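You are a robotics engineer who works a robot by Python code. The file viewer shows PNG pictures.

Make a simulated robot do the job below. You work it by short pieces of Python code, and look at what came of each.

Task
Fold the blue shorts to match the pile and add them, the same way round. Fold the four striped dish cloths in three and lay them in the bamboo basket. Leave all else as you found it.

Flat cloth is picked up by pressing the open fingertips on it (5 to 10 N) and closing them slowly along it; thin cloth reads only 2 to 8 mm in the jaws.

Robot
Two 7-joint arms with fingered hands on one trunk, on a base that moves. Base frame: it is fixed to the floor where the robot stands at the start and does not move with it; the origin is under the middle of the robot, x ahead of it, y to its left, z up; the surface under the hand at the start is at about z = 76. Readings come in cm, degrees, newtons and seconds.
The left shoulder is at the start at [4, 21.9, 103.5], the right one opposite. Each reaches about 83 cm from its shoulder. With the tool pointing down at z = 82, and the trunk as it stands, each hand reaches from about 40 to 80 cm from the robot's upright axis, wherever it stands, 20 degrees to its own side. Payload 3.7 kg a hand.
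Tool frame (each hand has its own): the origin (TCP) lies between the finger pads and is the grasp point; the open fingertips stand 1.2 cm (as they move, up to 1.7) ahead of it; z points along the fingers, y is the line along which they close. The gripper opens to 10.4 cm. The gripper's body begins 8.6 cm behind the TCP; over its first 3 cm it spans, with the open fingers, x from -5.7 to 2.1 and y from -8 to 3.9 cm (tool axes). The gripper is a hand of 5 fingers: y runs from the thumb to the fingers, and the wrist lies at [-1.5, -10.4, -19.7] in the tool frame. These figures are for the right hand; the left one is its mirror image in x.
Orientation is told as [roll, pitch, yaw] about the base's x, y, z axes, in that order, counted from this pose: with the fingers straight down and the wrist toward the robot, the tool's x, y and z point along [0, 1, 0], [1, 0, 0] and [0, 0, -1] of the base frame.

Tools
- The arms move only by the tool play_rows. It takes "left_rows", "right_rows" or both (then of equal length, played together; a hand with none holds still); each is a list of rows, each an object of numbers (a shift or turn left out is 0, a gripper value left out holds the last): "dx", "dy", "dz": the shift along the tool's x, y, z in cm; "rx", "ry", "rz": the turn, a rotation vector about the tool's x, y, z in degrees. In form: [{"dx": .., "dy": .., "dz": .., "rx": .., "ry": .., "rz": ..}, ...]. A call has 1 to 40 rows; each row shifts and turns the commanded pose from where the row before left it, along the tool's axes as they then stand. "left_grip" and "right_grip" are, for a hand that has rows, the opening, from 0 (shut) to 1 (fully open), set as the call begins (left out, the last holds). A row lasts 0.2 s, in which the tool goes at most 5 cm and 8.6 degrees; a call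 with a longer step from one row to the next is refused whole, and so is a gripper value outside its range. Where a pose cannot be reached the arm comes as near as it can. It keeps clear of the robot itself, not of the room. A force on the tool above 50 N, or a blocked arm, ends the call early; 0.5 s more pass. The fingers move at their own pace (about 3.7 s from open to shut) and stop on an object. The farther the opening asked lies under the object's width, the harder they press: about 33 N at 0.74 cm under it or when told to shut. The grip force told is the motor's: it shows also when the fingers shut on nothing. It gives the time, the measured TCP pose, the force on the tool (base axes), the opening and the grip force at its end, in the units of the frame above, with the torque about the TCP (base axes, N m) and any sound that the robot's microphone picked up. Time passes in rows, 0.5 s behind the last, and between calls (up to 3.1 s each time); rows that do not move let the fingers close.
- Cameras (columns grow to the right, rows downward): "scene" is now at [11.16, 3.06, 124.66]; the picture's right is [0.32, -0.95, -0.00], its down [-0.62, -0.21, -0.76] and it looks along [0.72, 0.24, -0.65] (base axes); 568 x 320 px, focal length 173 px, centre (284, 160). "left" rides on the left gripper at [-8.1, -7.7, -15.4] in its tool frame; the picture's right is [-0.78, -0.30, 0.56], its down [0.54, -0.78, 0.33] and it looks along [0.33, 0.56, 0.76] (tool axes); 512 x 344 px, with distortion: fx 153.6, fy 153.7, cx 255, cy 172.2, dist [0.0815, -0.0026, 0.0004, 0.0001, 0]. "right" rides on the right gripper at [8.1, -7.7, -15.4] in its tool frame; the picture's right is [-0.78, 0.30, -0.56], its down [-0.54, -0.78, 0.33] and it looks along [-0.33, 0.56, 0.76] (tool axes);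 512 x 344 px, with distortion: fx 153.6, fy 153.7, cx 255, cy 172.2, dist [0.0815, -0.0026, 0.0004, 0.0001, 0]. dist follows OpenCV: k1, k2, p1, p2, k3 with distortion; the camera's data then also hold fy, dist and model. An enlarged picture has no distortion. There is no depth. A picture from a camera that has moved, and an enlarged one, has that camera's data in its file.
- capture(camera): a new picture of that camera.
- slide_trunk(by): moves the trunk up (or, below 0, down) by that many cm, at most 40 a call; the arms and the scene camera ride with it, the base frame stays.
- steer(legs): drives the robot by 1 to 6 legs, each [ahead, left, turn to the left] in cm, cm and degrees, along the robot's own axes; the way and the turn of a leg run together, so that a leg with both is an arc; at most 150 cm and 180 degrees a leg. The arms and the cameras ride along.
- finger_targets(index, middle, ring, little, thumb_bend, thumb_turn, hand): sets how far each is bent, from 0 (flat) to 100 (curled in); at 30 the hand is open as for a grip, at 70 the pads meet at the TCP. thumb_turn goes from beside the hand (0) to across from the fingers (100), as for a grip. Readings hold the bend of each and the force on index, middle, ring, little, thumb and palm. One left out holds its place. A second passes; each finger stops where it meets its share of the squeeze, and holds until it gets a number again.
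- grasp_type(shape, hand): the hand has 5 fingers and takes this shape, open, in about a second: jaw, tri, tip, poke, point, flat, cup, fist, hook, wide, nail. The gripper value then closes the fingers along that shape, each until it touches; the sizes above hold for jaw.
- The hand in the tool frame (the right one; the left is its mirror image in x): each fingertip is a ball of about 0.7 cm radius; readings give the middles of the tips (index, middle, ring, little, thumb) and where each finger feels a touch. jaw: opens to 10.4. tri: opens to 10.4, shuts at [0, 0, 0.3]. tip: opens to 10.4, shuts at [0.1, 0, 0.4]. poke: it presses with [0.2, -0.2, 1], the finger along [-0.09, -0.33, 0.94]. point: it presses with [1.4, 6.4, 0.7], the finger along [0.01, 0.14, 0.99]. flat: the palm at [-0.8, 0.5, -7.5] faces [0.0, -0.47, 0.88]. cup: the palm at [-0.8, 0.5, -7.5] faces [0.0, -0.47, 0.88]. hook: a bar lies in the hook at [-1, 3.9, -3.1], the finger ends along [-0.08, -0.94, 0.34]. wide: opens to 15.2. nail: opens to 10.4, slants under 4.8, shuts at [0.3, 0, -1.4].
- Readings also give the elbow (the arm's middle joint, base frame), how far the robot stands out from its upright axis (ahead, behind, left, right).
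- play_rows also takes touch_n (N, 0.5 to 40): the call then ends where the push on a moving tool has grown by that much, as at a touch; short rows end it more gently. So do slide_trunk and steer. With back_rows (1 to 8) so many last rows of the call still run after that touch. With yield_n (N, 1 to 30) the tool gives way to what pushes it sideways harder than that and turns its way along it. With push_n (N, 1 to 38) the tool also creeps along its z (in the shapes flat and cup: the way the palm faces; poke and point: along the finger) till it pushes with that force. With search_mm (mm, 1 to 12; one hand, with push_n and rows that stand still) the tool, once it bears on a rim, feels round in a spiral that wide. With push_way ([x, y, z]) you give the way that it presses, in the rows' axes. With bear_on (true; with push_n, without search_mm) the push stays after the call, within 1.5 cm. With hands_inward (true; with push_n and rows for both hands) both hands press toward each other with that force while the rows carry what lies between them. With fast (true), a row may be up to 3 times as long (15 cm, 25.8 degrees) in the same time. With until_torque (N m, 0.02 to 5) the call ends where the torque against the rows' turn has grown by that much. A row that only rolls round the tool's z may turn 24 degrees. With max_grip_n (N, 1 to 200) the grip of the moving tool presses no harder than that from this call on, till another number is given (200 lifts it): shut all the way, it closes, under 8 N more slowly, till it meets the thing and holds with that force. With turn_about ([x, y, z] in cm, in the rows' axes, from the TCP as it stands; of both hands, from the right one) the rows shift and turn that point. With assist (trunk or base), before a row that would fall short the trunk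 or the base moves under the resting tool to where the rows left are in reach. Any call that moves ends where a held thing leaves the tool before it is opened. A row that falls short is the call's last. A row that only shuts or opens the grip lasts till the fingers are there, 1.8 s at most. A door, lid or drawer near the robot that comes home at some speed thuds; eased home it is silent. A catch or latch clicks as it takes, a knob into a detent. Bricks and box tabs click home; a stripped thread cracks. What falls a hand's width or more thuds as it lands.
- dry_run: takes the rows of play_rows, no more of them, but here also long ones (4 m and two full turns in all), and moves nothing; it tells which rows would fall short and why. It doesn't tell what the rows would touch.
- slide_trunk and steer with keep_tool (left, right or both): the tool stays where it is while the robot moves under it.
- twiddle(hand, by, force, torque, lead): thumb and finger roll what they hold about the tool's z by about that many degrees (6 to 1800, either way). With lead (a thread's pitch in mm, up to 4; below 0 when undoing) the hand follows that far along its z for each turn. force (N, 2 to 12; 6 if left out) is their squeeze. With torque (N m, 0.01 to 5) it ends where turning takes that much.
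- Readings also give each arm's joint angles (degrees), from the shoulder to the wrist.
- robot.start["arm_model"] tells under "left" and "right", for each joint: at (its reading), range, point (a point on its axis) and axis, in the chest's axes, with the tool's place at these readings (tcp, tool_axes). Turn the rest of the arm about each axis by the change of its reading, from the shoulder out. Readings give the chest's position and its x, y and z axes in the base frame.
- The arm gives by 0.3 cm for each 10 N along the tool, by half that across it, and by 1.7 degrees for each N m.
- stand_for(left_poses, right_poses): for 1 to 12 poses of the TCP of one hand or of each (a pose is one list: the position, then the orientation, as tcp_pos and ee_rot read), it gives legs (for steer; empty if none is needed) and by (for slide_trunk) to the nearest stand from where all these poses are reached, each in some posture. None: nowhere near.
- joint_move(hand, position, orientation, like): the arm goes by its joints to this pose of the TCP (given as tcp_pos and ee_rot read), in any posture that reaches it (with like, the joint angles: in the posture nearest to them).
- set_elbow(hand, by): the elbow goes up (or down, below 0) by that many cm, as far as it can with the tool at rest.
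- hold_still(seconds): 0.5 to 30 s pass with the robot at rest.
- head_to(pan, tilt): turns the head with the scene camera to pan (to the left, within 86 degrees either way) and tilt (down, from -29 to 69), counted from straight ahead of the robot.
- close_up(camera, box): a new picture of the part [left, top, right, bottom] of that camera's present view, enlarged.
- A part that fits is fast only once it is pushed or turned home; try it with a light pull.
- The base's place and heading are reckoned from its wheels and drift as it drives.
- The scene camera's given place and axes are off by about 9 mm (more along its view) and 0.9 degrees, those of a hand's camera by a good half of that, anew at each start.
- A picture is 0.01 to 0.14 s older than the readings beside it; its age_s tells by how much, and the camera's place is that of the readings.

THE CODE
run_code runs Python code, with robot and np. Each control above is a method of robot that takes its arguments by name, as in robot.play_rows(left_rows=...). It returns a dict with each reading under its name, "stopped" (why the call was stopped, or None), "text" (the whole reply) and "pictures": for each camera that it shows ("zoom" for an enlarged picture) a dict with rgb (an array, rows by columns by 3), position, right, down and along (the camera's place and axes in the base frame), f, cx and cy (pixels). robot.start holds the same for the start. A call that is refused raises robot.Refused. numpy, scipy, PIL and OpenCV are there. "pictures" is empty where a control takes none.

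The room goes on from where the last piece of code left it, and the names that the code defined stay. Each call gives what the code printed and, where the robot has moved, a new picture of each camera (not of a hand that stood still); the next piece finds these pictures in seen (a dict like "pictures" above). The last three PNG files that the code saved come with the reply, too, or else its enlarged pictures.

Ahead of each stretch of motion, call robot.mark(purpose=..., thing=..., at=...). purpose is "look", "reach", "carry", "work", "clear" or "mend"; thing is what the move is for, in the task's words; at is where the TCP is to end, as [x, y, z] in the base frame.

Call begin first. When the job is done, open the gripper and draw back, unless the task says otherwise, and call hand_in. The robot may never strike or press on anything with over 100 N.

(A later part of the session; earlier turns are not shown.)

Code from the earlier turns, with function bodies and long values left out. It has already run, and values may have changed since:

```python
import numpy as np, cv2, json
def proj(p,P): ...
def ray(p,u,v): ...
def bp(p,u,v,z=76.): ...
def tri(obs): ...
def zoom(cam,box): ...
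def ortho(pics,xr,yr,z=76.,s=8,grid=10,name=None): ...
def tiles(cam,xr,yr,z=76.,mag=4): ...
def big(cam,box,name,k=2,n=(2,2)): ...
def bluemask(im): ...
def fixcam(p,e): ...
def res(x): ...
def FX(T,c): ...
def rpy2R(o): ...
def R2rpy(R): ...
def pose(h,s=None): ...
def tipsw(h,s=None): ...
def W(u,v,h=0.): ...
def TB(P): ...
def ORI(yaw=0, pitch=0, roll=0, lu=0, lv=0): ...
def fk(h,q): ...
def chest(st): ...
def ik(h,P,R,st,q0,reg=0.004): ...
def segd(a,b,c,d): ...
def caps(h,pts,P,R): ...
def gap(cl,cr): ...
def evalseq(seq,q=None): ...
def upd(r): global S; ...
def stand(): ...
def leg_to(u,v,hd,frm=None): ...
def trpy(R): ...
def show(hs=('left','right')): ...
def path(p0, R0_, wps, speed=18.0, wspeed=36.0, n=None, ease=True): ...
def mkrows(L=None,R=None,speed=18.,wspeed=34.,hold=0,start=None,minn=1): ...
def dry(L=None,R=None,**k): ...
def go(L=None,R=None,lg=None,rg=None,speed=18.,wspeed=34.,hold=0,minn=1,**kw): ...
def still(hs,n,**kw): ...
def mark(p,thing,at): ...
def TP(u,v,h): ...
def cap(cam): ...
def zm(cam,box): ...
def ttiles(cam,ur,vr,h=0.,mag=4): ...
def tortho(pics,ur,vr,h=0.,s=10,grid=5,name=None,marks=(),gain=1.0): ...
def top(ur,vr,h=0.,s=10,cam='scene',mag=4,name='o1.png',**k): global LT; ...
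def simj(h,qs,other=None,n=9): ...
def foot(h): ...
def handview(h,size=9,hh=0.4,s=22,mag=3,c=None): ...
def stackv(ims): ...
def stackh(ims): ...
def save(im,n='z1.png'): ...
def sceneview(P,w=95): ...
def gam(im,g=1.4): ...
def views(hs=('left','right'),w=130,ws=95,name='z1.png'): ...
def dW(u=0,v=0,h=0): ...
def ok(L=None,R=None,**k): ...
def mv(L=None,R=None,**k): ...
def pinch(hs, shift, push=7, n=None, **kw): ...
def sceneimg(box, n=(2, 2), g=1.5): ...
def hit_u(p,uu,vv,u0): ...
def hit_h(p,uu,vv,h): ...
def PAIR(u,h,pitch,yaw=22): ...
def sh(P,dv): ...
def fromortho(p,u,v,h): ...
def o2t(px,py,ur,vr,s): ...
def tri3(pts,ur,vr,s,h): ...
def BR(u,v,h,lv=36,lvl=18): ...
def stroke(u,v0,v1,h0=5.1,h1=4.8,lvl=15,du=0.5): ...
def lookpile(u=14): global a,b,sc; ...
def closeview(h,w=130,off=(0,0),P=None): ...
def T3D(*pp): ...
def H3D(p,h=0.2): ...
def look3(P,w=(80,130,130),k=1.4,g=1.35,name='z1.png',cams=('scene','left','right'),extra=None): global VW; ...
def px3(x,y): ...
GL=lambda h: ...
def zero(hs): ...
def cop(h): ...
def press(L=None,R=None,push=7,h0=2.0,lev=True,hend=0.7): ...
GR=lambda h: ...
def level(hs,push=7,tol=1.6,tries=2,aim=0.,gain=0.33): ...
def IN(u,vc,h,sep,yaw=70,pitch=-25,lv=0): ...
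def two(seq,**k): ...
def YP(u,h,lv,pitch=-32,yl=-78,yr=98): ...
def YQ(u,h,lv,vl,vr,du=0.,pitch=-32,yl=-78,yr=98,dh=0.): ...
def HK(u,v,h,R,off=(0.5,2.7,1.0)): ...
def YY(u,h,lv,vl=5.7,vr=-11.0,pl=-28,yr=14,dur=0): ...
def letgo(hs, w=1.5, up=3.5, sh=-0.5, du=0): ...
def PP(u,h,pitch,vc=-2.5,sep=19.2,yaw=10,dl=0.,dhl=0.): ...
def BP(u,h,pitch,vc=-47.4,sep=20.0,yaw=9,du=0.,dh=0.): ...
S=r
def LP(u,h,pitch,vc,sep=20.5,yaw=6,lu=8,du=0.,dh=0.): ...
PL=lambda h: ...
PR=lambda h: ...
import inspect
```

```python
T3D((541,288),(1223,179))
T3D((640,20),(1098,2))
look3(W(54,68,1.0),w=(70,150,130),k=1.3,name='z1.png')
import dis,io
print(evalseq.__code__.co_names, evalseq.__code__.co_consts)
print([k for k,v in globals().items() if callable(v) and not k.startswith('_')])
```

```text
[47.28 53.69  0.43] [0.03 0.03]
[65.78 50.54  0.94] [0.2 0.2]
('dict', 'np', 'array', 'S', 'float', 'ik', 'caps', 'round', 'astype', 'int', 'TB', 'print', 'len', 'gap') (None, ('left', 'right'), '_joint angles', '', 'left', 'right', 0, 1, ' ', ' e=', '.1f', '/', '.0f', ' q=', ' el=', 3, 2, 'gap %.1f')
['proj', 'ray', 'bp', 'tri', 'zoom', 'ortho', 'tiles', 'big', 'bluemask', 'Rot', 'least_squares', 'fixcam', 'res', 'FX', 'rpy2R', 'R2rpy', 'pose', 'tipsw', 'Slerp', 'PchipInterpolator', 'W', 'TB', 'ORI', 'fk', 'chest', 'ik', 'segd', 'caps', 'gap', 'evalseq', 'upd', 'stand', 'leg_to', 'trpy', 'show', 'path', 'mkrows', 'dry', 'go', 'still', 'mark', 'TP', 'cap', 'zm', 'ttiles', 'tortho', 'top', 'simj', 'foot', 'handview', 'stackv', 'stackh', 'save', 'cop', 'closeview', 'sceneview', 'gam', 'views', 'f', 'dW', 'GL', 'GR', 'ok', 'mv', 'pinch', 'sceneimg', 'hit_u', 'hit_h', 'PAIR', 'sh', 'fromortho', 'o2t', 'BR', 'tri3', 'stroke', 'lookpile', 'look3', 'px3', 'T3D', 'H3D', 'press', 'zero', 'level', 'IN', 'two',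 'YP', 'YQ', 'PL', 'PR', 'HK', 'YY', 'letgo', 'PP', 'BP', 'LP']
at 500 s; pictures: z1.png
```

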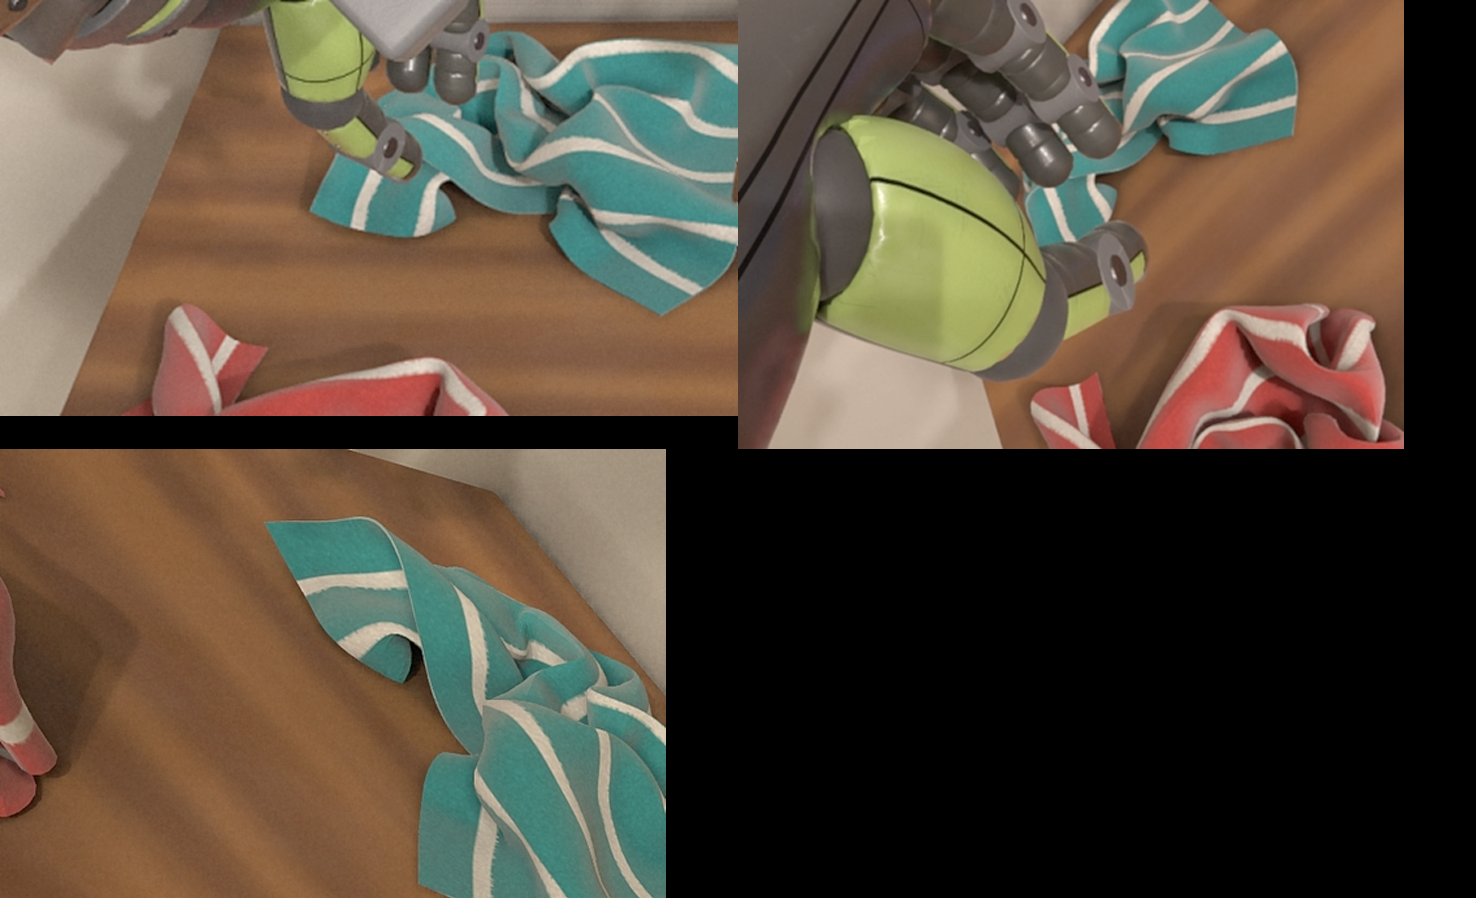

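```python
T3D((310,211),(266,521))
T3D((456,217),(403,682))
T3D((266,347),(1097,372))
for h in ('left','right'):
    print([ (j['range']) for j in robot.start['arm_model'][h]['joints']] if 'joints' in robot.start['arm_model'][h] else robot.start['arm_model'][h].keys())
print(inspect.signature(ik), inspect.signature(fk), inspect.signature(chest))
Lh=lambda st:(W(st[0]+50,st[1]+35,25),ORI(-10,-15))
for st,yaw in [((-21,70,0,114.95),-20),((-21,80,0,114.95),-45),((-21,90,-10,114.95),-45),((-21,100,-20,114.95),-45),((-18,100,-25,114.95),-60),((-21,85,0,110),-45),((-21,95,0,110),-45)]:
    print(st,yaw)
    evalseq([(st,Lh(st),(W(35.1,76.1,1.35),ORI(yaw)))])
```

```text
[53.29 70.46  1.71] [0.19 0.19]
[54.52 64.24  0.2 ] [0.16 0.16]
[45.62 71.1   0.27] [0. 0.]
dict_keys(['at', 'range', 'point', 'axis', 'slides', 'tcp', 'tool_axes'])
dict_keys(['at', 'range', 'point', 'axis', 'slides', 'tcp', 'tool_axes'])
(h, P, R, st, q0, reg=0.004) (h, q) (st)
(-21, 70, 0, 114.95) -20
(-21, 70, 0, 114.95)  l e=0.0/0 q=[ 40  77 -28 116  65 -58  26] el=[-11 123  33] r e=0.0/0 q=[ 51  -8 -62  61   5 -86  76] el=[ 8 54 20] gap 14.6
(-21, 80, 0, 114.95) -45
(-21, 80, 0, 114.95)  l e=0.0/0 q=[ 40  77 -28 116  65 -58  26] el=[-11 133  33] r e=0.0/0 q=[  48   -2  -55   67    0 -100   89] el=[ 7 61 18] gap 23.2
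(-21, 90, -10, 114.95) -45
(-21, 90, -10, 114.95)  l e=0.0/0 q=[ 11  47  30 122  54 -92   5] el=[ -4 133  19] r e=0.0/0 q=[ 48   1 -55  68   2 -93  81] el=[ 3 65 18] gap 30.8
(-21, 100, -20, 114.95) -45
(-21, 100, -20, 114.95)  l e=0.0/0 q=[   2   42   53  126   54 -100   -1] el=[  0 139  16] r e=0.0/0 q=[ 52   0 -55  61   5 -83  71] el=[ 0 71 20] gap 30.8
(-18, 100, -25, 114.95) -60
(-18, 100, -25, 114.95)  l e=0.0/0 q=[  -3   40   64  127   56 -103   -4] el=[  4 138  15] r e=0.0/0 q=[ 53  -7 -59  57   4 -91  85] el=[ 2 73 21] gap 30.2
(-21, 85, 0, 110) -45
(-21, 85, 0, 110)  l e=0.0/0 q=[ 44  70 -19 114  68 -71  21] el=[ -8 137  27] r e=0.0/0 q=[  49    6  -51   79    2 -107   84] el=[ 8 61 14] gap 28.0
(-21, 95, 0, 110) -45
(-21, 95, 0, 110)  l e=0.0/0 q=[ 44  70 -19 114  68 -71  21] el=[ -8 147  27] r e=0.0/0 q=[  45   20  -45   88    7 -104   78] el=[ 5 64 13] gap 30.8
at 500 s; pictures: none, as the robot has not moved
```

```python
look3(W(32,61,2),w=(34,75),k=1.3,name='z1.png',cams=('scene','left'))
print(robot.start['arm_model']['left']['range'])
```

```text
[[-66.0, 170.0], [-23.0, 147.0], [-147.0, 147.0], [2.0, 144.0], [-164.0, 164.0], [-115.0, 115.0], [-172.0, 172.0]]
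at 500 s; pictures: z1.png
```

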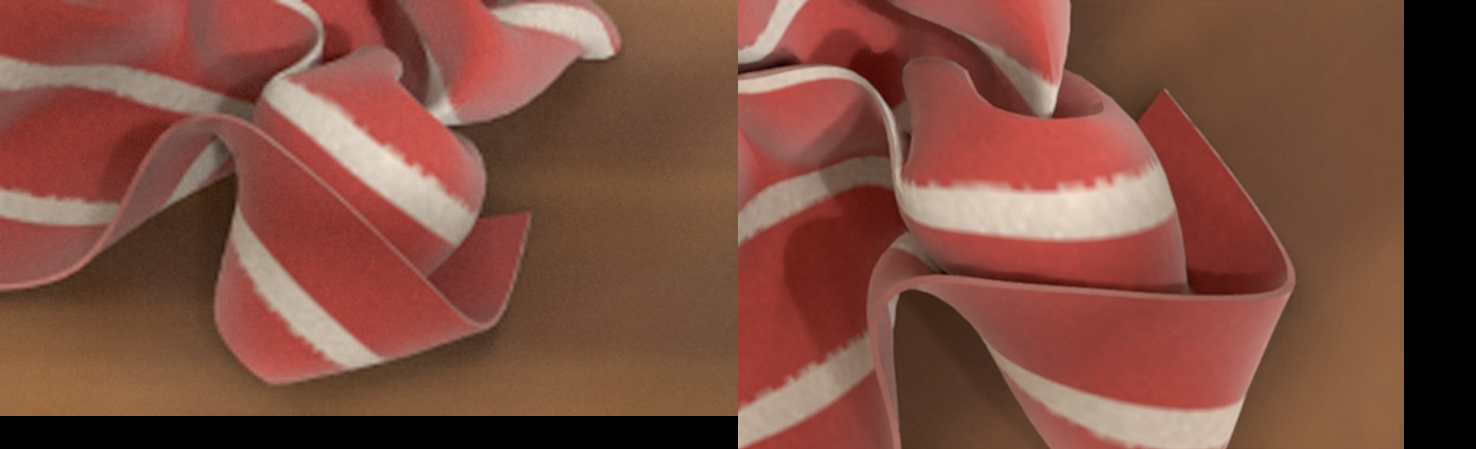

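```python
T3D((475,215),(1165,175))
T3D((272,88),(903,195))
T3D((385,48),(925,60))
T3D((215,116),(912,280))
T3D((488,324),(1291,280))
T3D((528,213),(1165,90))
print(S.keys())
print(np.round([TB(p) for p in tipsw('left')],2))
```

```text
[31.74 58.94  2.07] [0.11 0.11]
[33.59 62.76  3.78] [0.02 0.02]
[35.36 61.12  2.93] [0.07 0.07]
[32.3  63.33  4.46] [0.08 0.08]
[29.77 58.58  1.12] [0.12 0.12]
[33.17 58.38  0.35] [0.02 0.02]
dict_keys(['stopped', 'text', 't', 'left_tcp_pos', 'left_ee_rot', 'left_wrist_force', 'left_wrist_torque', 'left_grip_width', 'left_grasp_force', 'left_shape', 'left_bend', 'left_finger forces', 'left_fingertips', 'left_joint angles', 'left_elbow', 'right_tcp_pos', 'right_ee_rot', 'right_wrist_force', 'right_wrist_torque', 'right_grip_width', 'right_grasp_force', 'right_shape', 'right_bend', 'right_finger forces', 'right_fingertips', 'right_joint angles', 'right_elbow', 'trunk travel left (down, up)', 'robot x, y, heading', 'stands out', 'chest position', 'chest axes', 'head pan, tilt', 'pictures'])
[[37.85 56.78 20.03]
 [38.37 58.43 20.15]
 [38.76 60.02 20.58]
 [39.16 61.38 21.96]
 [35.07 58.28 19.4 ]]
at 500 s; pictures: none, as the robot has not moved
```

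```python
P=W(30.9,61.4,1.9); R=ORI(-28,0)
mark('reach','red striped dish cloth',P)
mv(L=[(W(32,60.6,9),ORI(-25,-3)),(W(31.0,61.4,4.5),R),(P,R)],lg=0.3,speed=14)
show(('left',))
look3(W(31,61,2),w=(50,130),k=1.3,name='z1.png',cams=('scene','left'))
```

```text
t 502.3 stand (np.float64(-23.2), np.float64(40.0), np.float64(0.8), 114.91)
L uvh [30.95 61.53  1.9 ] rpy [ -0.   0. -28.] F [-0.4, 0.1, 0.6] w 3.25 g 0.2 ff [0.0, 0.0, 0.0, 0.0, 0.1, 0.1] q [ 38  42 -44  92  50 -59   6] el [-3. 82. 20.]
at 502 s; pictures: scene, left, z1.png
```

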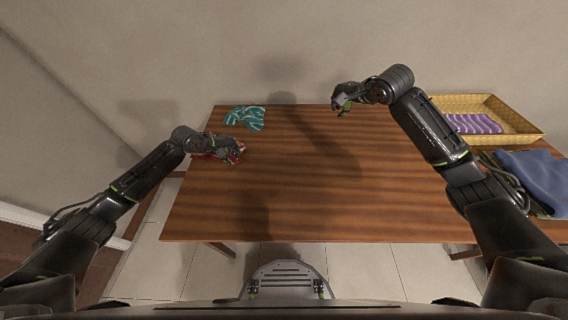

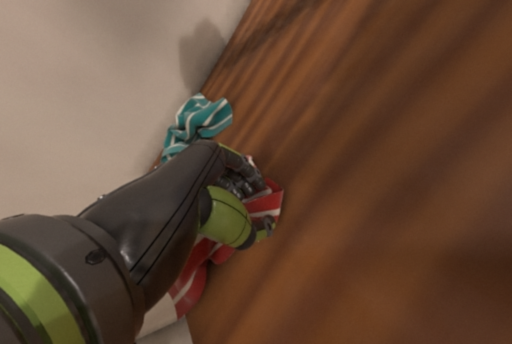

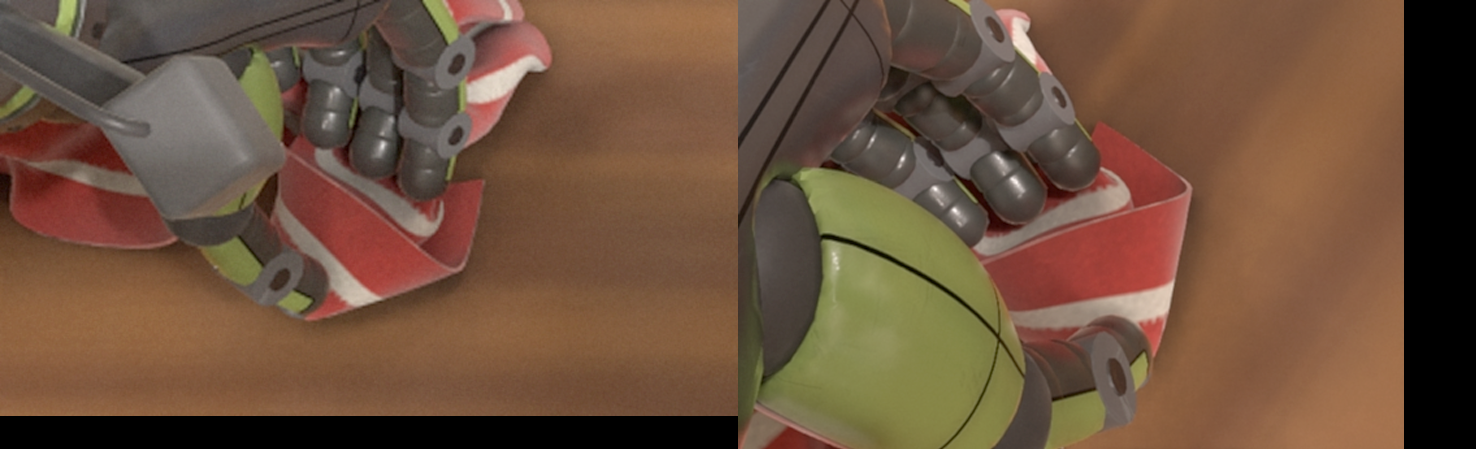

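```python
go(L=[(W(30.9,61.4,1.55),ORI(-28,0))],lg=0.0,hold=6,max_grip_n=12)
show(('left',))
P=W(31,46,38)
mark('carry','red striped dish cloth',P)
mv(L=[(W(30.8,61,8),ORI(-26,-3))],speed=14)
show(('left',))
look3(W(31,61,5),w=(70,150),k=1.3,name='z1.png',cams=('scene','left'))
```

```text
t 504.2 stand (np.float64(-23.2), np.float64(40.0), np.float64(0.8), 114.91)
L uvh [30.94 61.37  1.67] rpy [ -0.   0. -28.] F [-0.4, 0.4, 2.2] w 0.0 g 12.3 ff [0.0, 0.0, 0.0, 0.0, 0.0, 0.0] q [ 38  41 -44  92  51 -58   5] el [-3. 82. 20.]
t 505.4 stand (np.float64(-23.2), np.float64(40.0), np.float64(0.8), 114.91)
L uvh [30.75 60.98  7.95] rpy [  0.  -3. -26.] F [-0.2, 0.2, -0.1] w 0.0 g 11.9 ff [0.0, 0.0, 0.1, 0.1, 0.1, 0.0] q [ 40  44 -41 101  50 -64  12] el [-3. 83. 21.]
at 506 s; pictures: scene, left, z1.png
```

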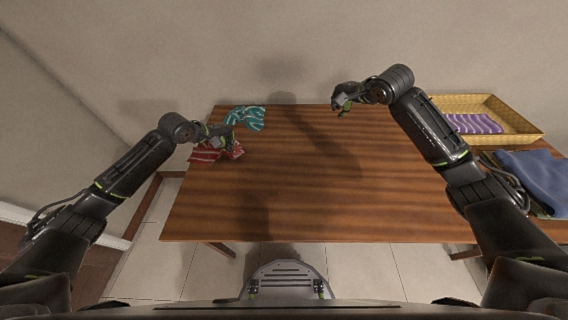

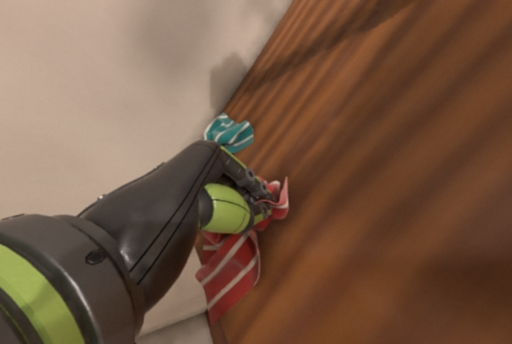

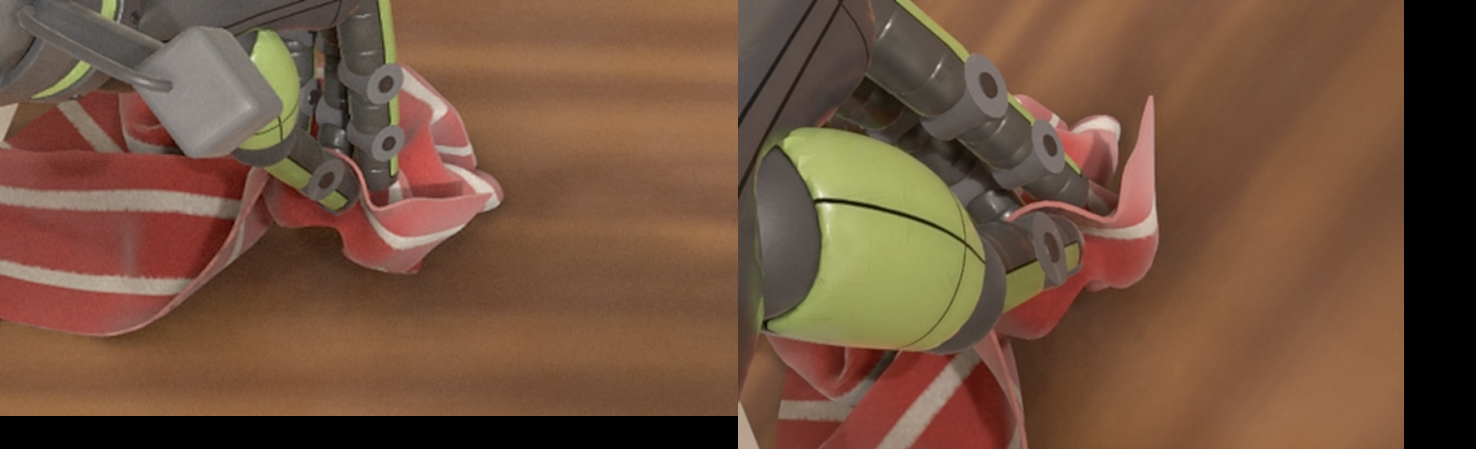

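```python
L=[(W(30.5,59,18),ORI(-20,-8,0,lu=-4)),(W(30.7,53,30),ORI(-12,-15,0,lu=-12)),(W(31,47,38),ORI(-6,-20,0,lu=-20))]
R=[(W(35,22,19),ORI(14,-17,0,lu=20)),(W(33,24,17.5),ORI(7,-22,0,lu=45)),(W(31.5,26,16),ORI(0,-26,0,lu=68))]
evalseq([(stand(),l,r) for l,r in zip(L,R)])
mv(L=L,R=R,rg=0.21,speed=15,hold=5)
show()
look3(W(31,46,24),w=(110,200,200),k=1.3,name='z1.png')
```

```text
(np.float64(-23.2), np.float64(40.0), np.float64(0.8), 114.91)  l e=0.0/0 q=[ 46  44 -37 109  50 -72  24] el=[-2 83 23] r e=0.0/0 q=[ 36  40 -25 105  47 -57  30] el=[-3 -2 20] gap 27.0
(np.float64(-23.2), np.float64(40.0), np.float64(0.8), 114.91)  l e=0.0/0 q=[ 59  36 -36 114  45 -84  44] el=[ 4 80 26] r e=0.0/0 q=[ 17  32 -12 110  44 -44  42] el=[-9  2 13] gap 26.3
(np.float64(-23.2), np.float64(40.0), np.float64(0.8), 114.91)  l e=0.0/0 q=[ 71  26 -40 113  39 -91  61] el=[ 8 75 31] r e=0.0/0 q=[  7  20  -5 111  42 -36  52] el=[-13   8   9] gap 27.5
t 510.2 stand (np.float64(-23.2), np.float64(40.0), np.float64(0.8), 114.89)
L uvh [31.07 47.   37.92] rpy [-21. -20.   2.] F [0.0, 0.2, -0.2] w 0.0 g 12.6 ff [0.0, 0.0, 0.0, 0.0, 0.0, 0.0] q [ 69  23 -36 114  37 -94  58] el [ 9. 74. 29.]
R uvh [31.54 26.11 15.87] rpy [ 70.  -9. -24.] F [1.1, 3.6, -1.2] w 2.16 g 0.1 ff [0.1, 0.1, 0.0, 0.0, 0.1, 0.0] q [  6  23  -8 112  40 -34  57] el [-13.   6.  10.]
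at 511 s; pictures: scene, right, left, z1.png
```

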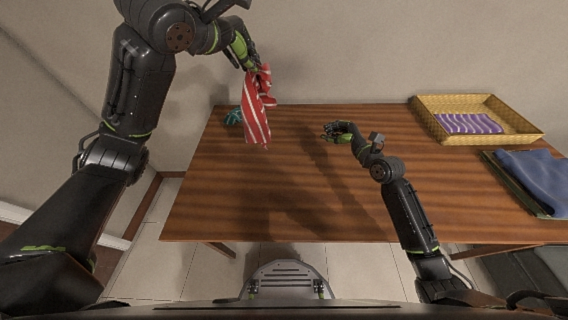

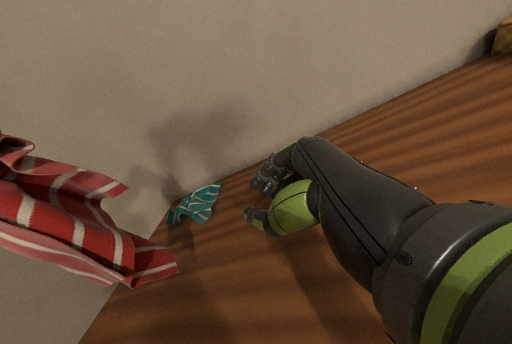

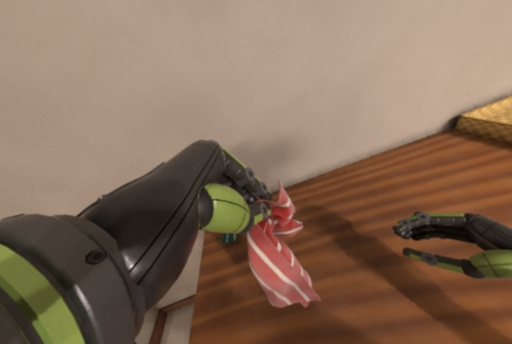

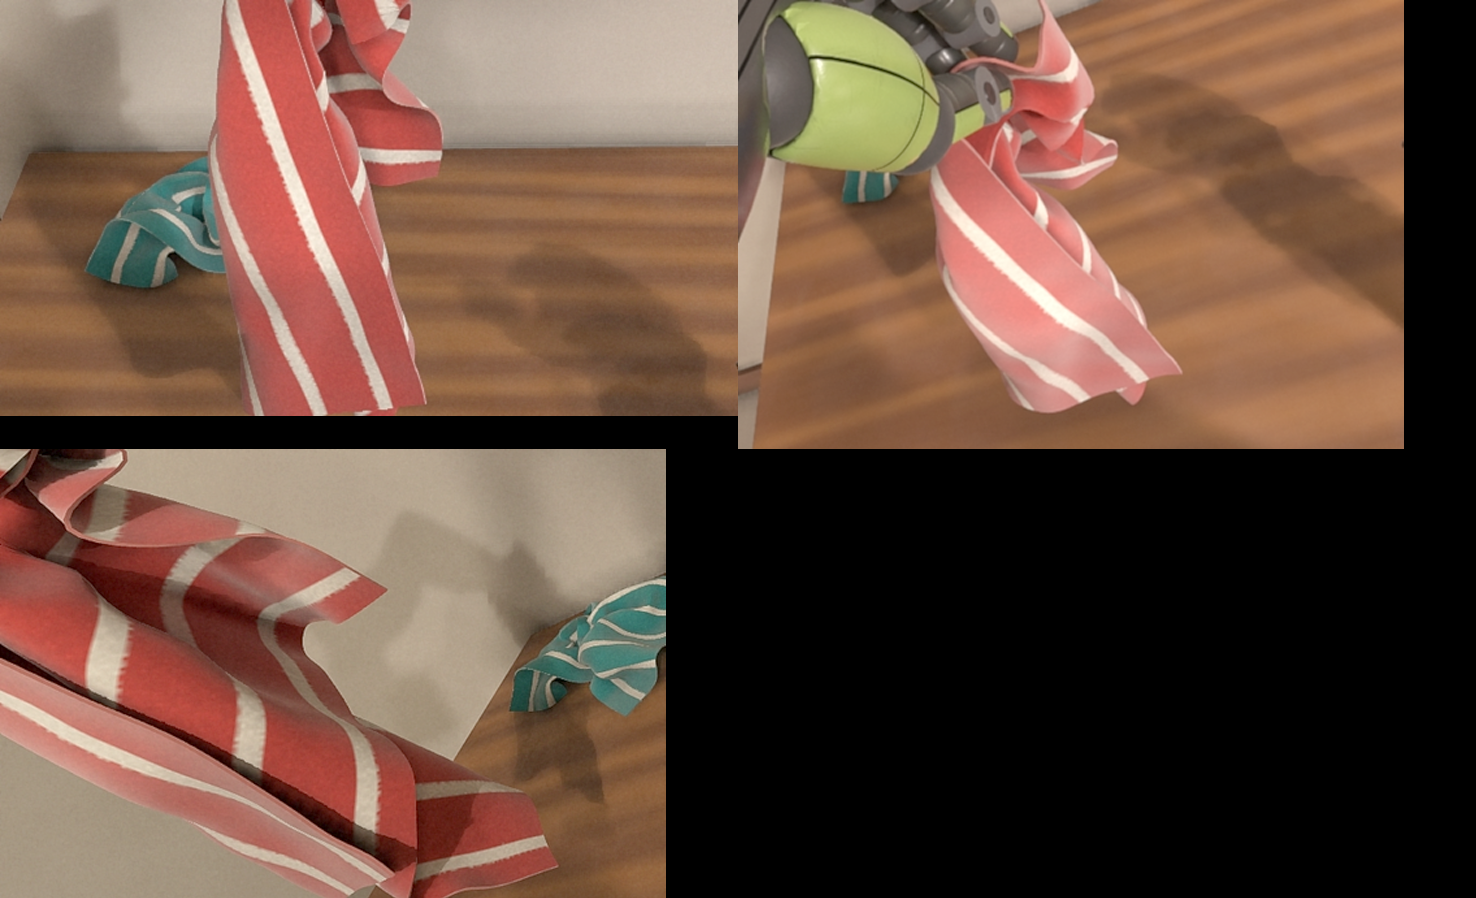

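```python
T3D((440,178),(387,590))
T3D((427,403),(1182,374))
look3(W(31,46,17),w=(100,130,200),k=1.3,name='z1.png')
```

```text
[34.72 42.91 23.04] [0.15 0.15]
[26.65 43.68 15.74] [0.01 0.01]
at 514 s; pictures: z1.png
```

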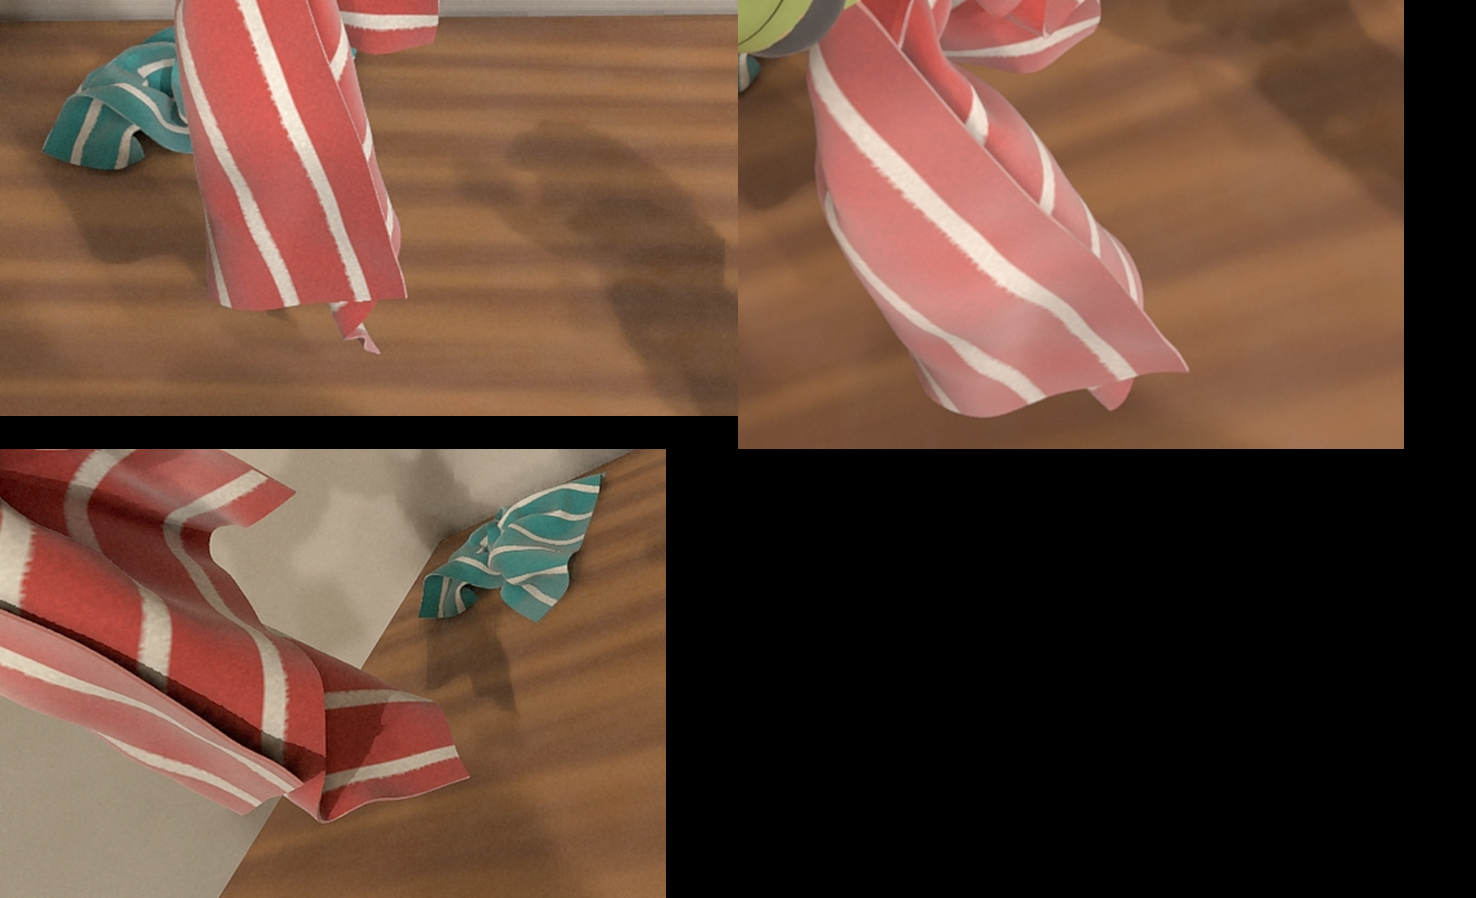

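```python
look3(W(34.5,44.5,24.5),w=(44,70,80),k=1.3,name='z1.png')
```

```text
at 514 s; pictures: z1.png
```

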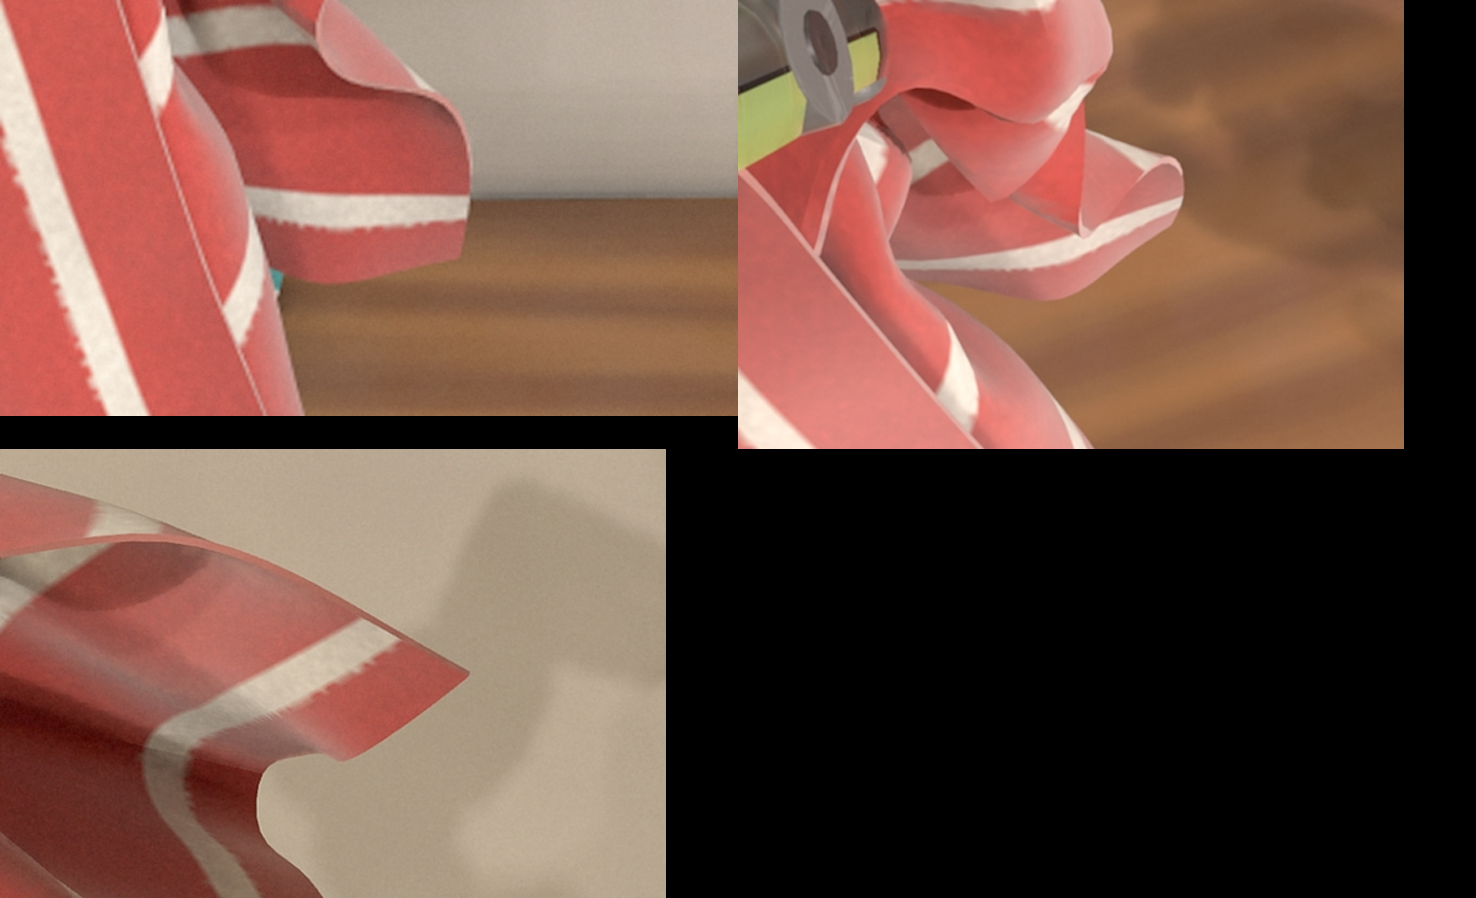

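```python
T3D((461,258),(469,673))
T3D((469,207),(381,628))
T3D((330,283),(345,760))
T3D((461,258),(1172,226))
T3D((330,283),(1060,299))
T3D((469,207),(1182,202),(381,628))
T3D((430,96),(135,538))
```

```text
[34.87 42.83 23.15] [0.05 0.05]
[34.38 42.6  24.6 ] [0.02 0.02]
[34.06 45.31 23.13] [0.01 0.01]
[34.45 42.74 23.43] [0.08 0.08]
[33.93 45.26 23.24] [0.03 0.03]
[34.23 42.47 24.64] [0.13 0.11 0.06]
[33.45 43.11 27.55] [0.03 0.03]
at 514 s; pictures: none, as the robot has not moved
```

```python
def axR(y,z):
    z=dW(*z); z=z/np.linalg.norm(z); y=dW(*y); y=y-z*(y@z); y/=np.linalg.norm(y)
    return np.stack([np.cross(y,z),y,z],1)
print(np.round(ORI(0,0),2), np.round(axR((1,0,0),(0,0,-1)),2))
Rg=axR((0.92,0.25,0.29),(-0.28,0.95,0.08))
G=W(34.2,44.05,24.9)
pre=G-5.5*Rg[:,2]
evalseq([(stand(),pose('left'),(pre,Rg)),(stand(),pose('left'),(G,Rg))])
mark('reach','red striped dish cloth corner',G)
mv(R=[(G-11*Rg[:,2]+dW(-1,0,-2),Rg),(pre,Rg)],speed=14)
show()
look3(W(34.5,42,24.5),w=(60,90,110),k=1.3,name='z1.png')
```

```text
[[-0.13  0.99  0.  ]
 [ 0.99  0.13  0.  ]
 [ 0.    0.   -1.  ]] [[-0.13  0.99  0.  ]
 [ 0.99  0.13  0.  ]
 [ 0.    0.   -1.  ]]
(np.float64(-23.2), np.float64(40.0), np.float64(0.8), 114.89)  l e=0.0/0 q=[ 71  26 -39 112  39 -92  60] el=[ 8 75 30] r e=0.0/0 q=[ 40  -2   7  60  96 -72  -5] el=[ 3 19 16] gap 13.9
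(np.float64(-23.2), np.float64(40.0), np.float64(0.8), 114.89)  l e=0.0/0 q=[ 72  27 -42 112  40 -90  62] el=[ 8 76 31] r e=0.0/0 q=[ 37  -5  -1  65  96 -65  -4] el=[ 2 21 15] gap 10.6
t 516.8 stand (np.float64(-23.2), np.float64(40.0), np.float64(0.8), 114.95)
L uvh [31.12 47.04 37.89] rpy [-21. -20.   2.] F [0.0, 0.1, -0.5] w 0.0 g 11.7 ff [0.0, 0.0, 0.0, 0.0, 0.0, 0.0] q [ 69  24 -36 114  37 -94  58] el [ 9. 74. 29.]
R uvh [35.71 38.72 24.44] rpy [ 95. -17.  15.] F [-0.5, 5.3, -1.2] w 2.16 g 0.1 ff [0.0, 0.0, 0.0, 0.0, 0.0, 0.1] q [ 40  12 -19  62 122 -58  -9] el [ 3. 12. 16.]
at 517 s; pictures: scene, right, z1.png
```

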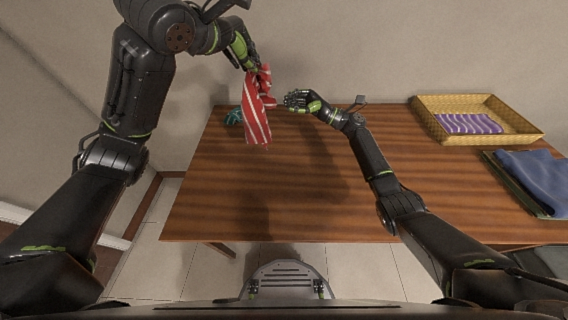

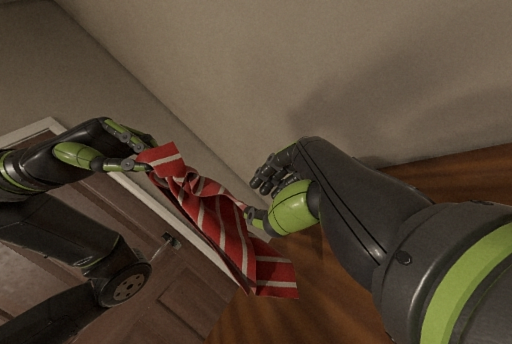

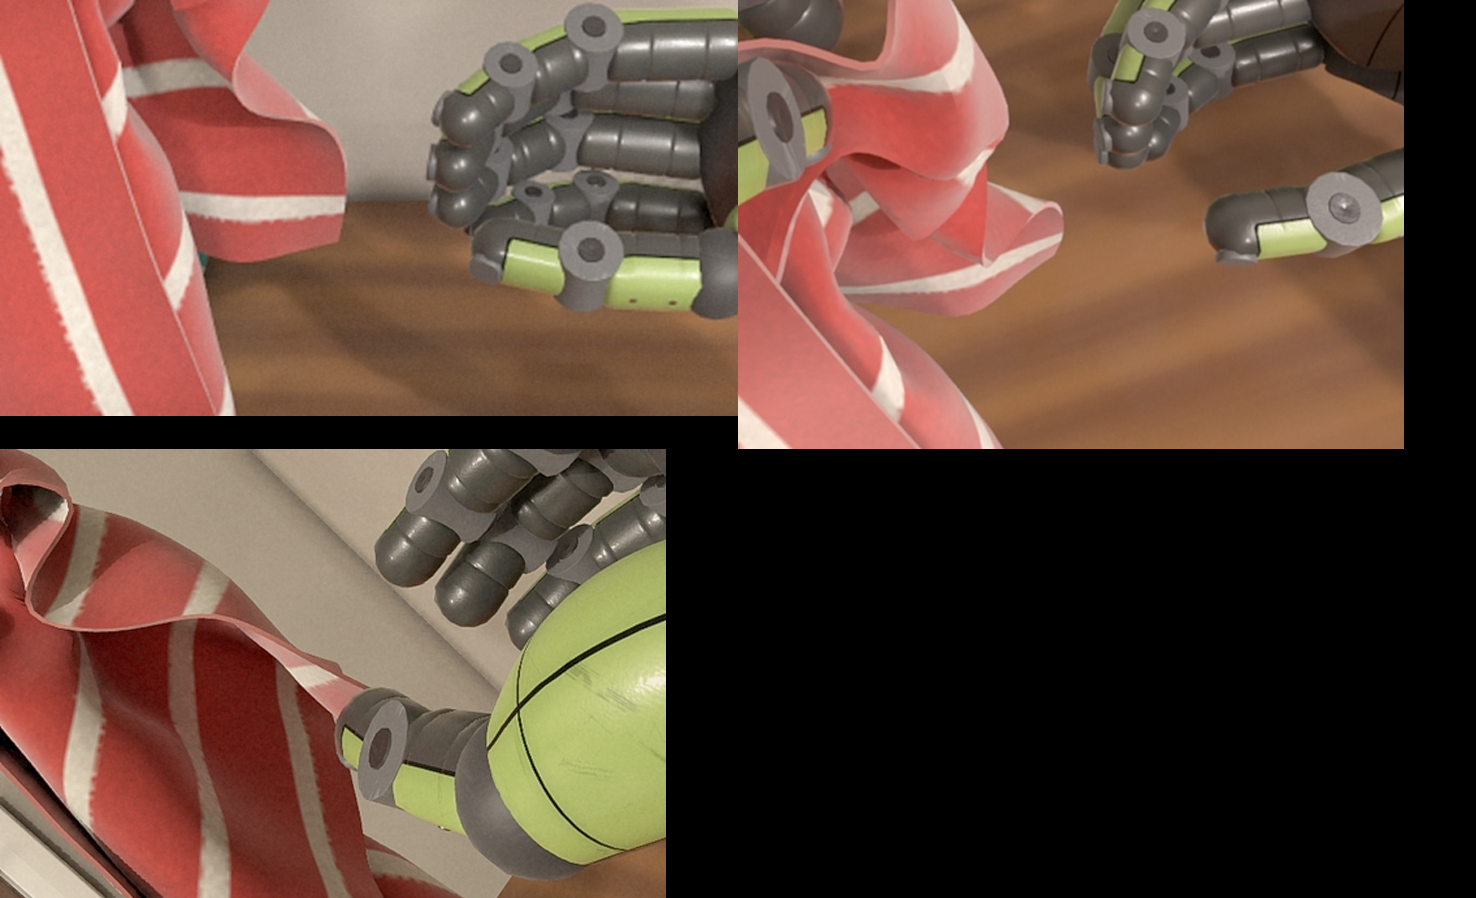

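```python
T3D((339,241),(1052,258))
T3D((345,206),(1060,236))
T3D((465,120),(1140,103))
T3D((497,243),(1228,222))
print(np.round([TB(p) for p in tipsw('right')],2))
```

```text
[34.52 42.79 23.49] [0.04 0.04]
[34.22 42.52 24.77] [0.08 0.08]
[36.05 39.46 26.03] [0.11 0.11]
[33.46 38.7  24.19] [0.06 0.06]
[[37.1  39.46 25.58]
 [37.57 39.75 23.96]
 [38.16 39.74 22.37]
 [38.99 38.71 20.91]
 [33.92 38.51 23.89]]
at 517 s; pictures: none, as the robot has not moved
```

```python
G=W(34.25,44.0,24.75)
mv(R=[(G,Rg)],speed=8)
still(('right',),6,right_grip=0.0,max_grip_n=12)
show()
look3(W(34,44,25),w=(60,90,110),k=1.3,name='z1.png')
```

```text
t 520.7 stand (np.float64(-23.2), np.float64(40.0), np.float64(0.8), 114.95)
L uvh [31.11 47.06 37.89] rpy [-21. -20.   2.] F [0.0, 0.1, -0.4] w 0.0 g 12.0 ff [0.1, 0.0, 0.0, 0.0, 0.0, 0.0] q [ 69  24 -36 114  37 -94  58] el [ 9. 74. 29.]
R uvh [34.29 43.99 24.81] rpy [ 95. -17.  15.] F [-0.4, 5.1, -1.1] w 0.0 g 12.6 ff [0.0, 0.0, 0.1, 0.1, 0.0, 0.0] q [ 39   8 -21  67 118 -52  -8] el [ 2. 15. 15.]
at 521 s; pictures: scene, right, z1.png
```

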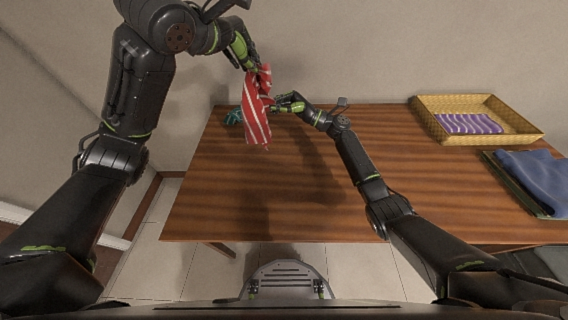

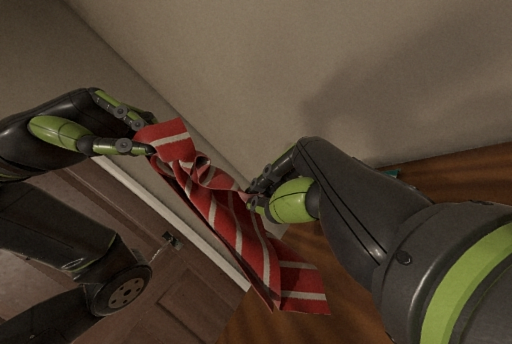

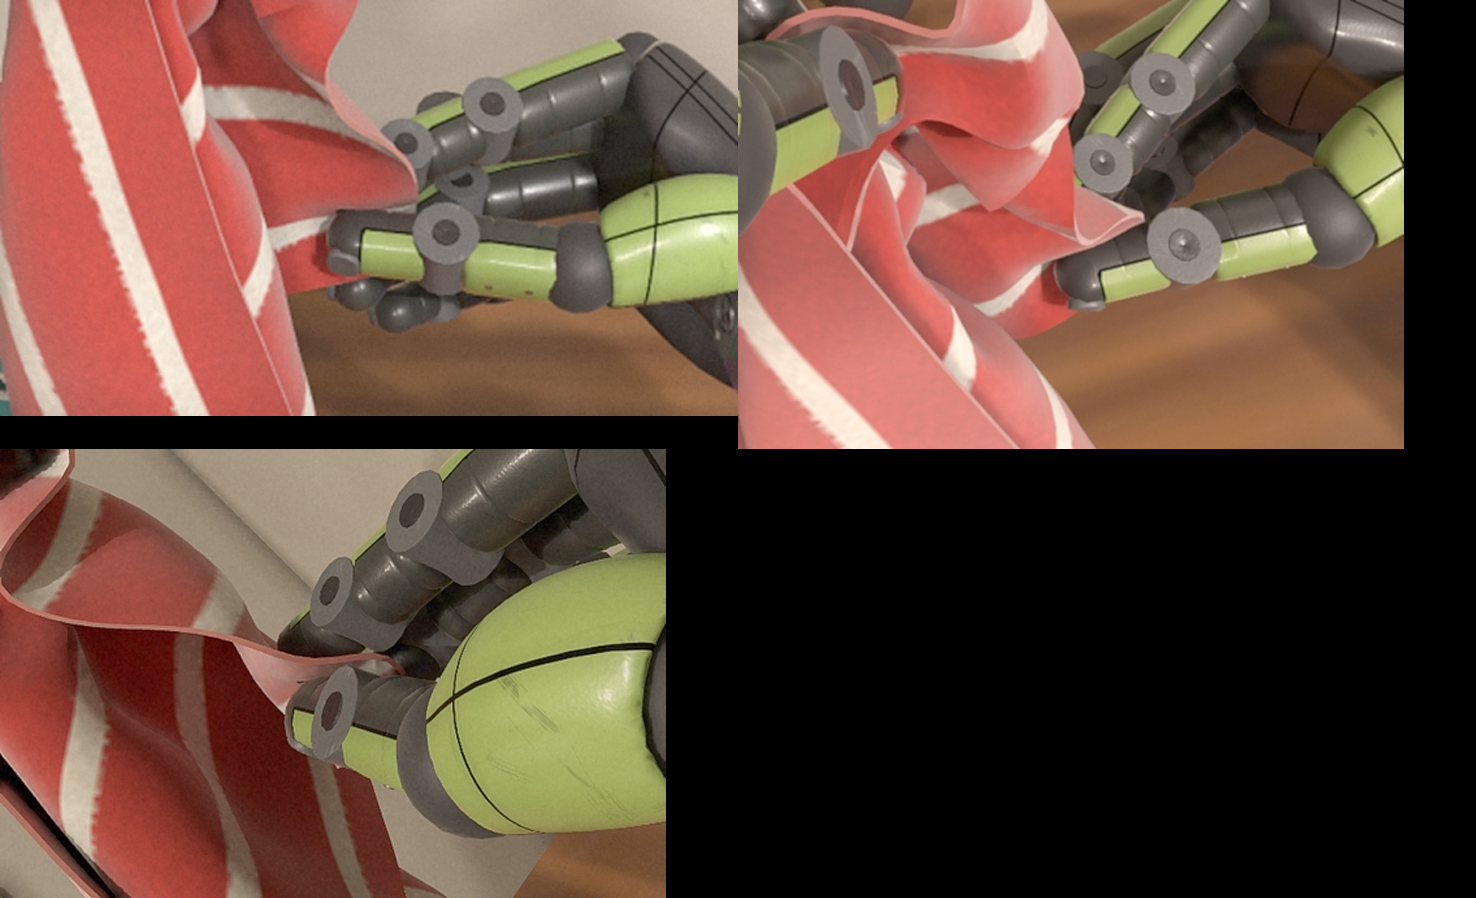

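```python
mark('work','red striped dish cloth (hang it from the corner)',W(33,33,38))
L=[(W(31.3,49,37),ORI(-6,-20,0,lu=-24)),(W(31.5,51,35.5),ORI(-5,-21,0,lu=-30))]
R=[(W(34.2,39.5,28.5),ORI(6,-22,0,lu=76)),(W(33.6,35.8,34.5),ORI(6,-20,0,lu=48))]
evalseq([(stand(),l,r) for l,r in zip(L,R)])
mv(L=L,R=R,speed=15,wspeed=38)
Pl,Rl=pose('left')
L=[(Pl,Rl),(Pl,Rl),(Pl-2*Rl[:,2],Rl),(Pl-5*Rl[:,2]+dW(0,2,0),Rl)]
Pr,Rr=pose('right')
R=[(W(33.4,35.4,35.6),ORI(6,-20,0,lu=42)),(W(33.2,35,36.6),ORI(6,-20,0,lu=35)),(W(33.1,34.5,37.4),ORI(6,-20,0,lu=28)),(W(33,34,38),ORI(6,-20,0,lu=22))]
go(L=[(Pl-0.3*Rl[:,2],Rl)],R=[R[1]],lg=0.21,minn=5)
go(L=[L[3]],R=[R[3]],speed=12)
show()
look3(W(32,42,28),w=(130,220,220),k=1.3,name='z1.png')
```

```text
(np.float64(-23.2), np.float64(40.0), np.float64(0.8), 114.95)  l e=0.0/0 q=[ 65  28 -34 114  40 -88  59] el=[ 7 76 28] r e=0.0/0 q=[ 22  -9  -4 110  29 -52  48] el=[-5 24 10] gap 10.3
(np.float64(-23.2), np.float64(40.0), np.float64(0.8), 114.95)  l e=0.0/0 q=[ 58  33 -31 117  40 -81  62] el=[ 4 79 26] r e=0.0/0 q=[ 43   3 -10 114  25 -81  49] el=[ 4 17 17] gap 12.7
t 527.5 stand (np.float64(-23.2), np.float64(40.0), np.float64(0.8), 114.88)
L uvh [29.69 55.44 39.52] rpy [-32. -21.   7.] F [-0.5, 0.2, 0.1] w 2.24 g 0.0 ff [0.0, 0.0, 0.0, 0.0, 0.0, 0.0] q [ 60  36 -22 119  49 -88  58] el [ 4. 80. 27.]
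R uvh [33.   33.98 38.02] rpy [ 24. -20.  -3.] F [0.5, 2.1, -1.3] w 0.0 g 11.8 ff [0.0, 0.1, 0.1, 0.0, 0.0, 0.0] q [ 67  22 -34 111  35 -93  58] el [10.  8. 29.]
at 528 s; pictures: scene, right, left, z1.png
```

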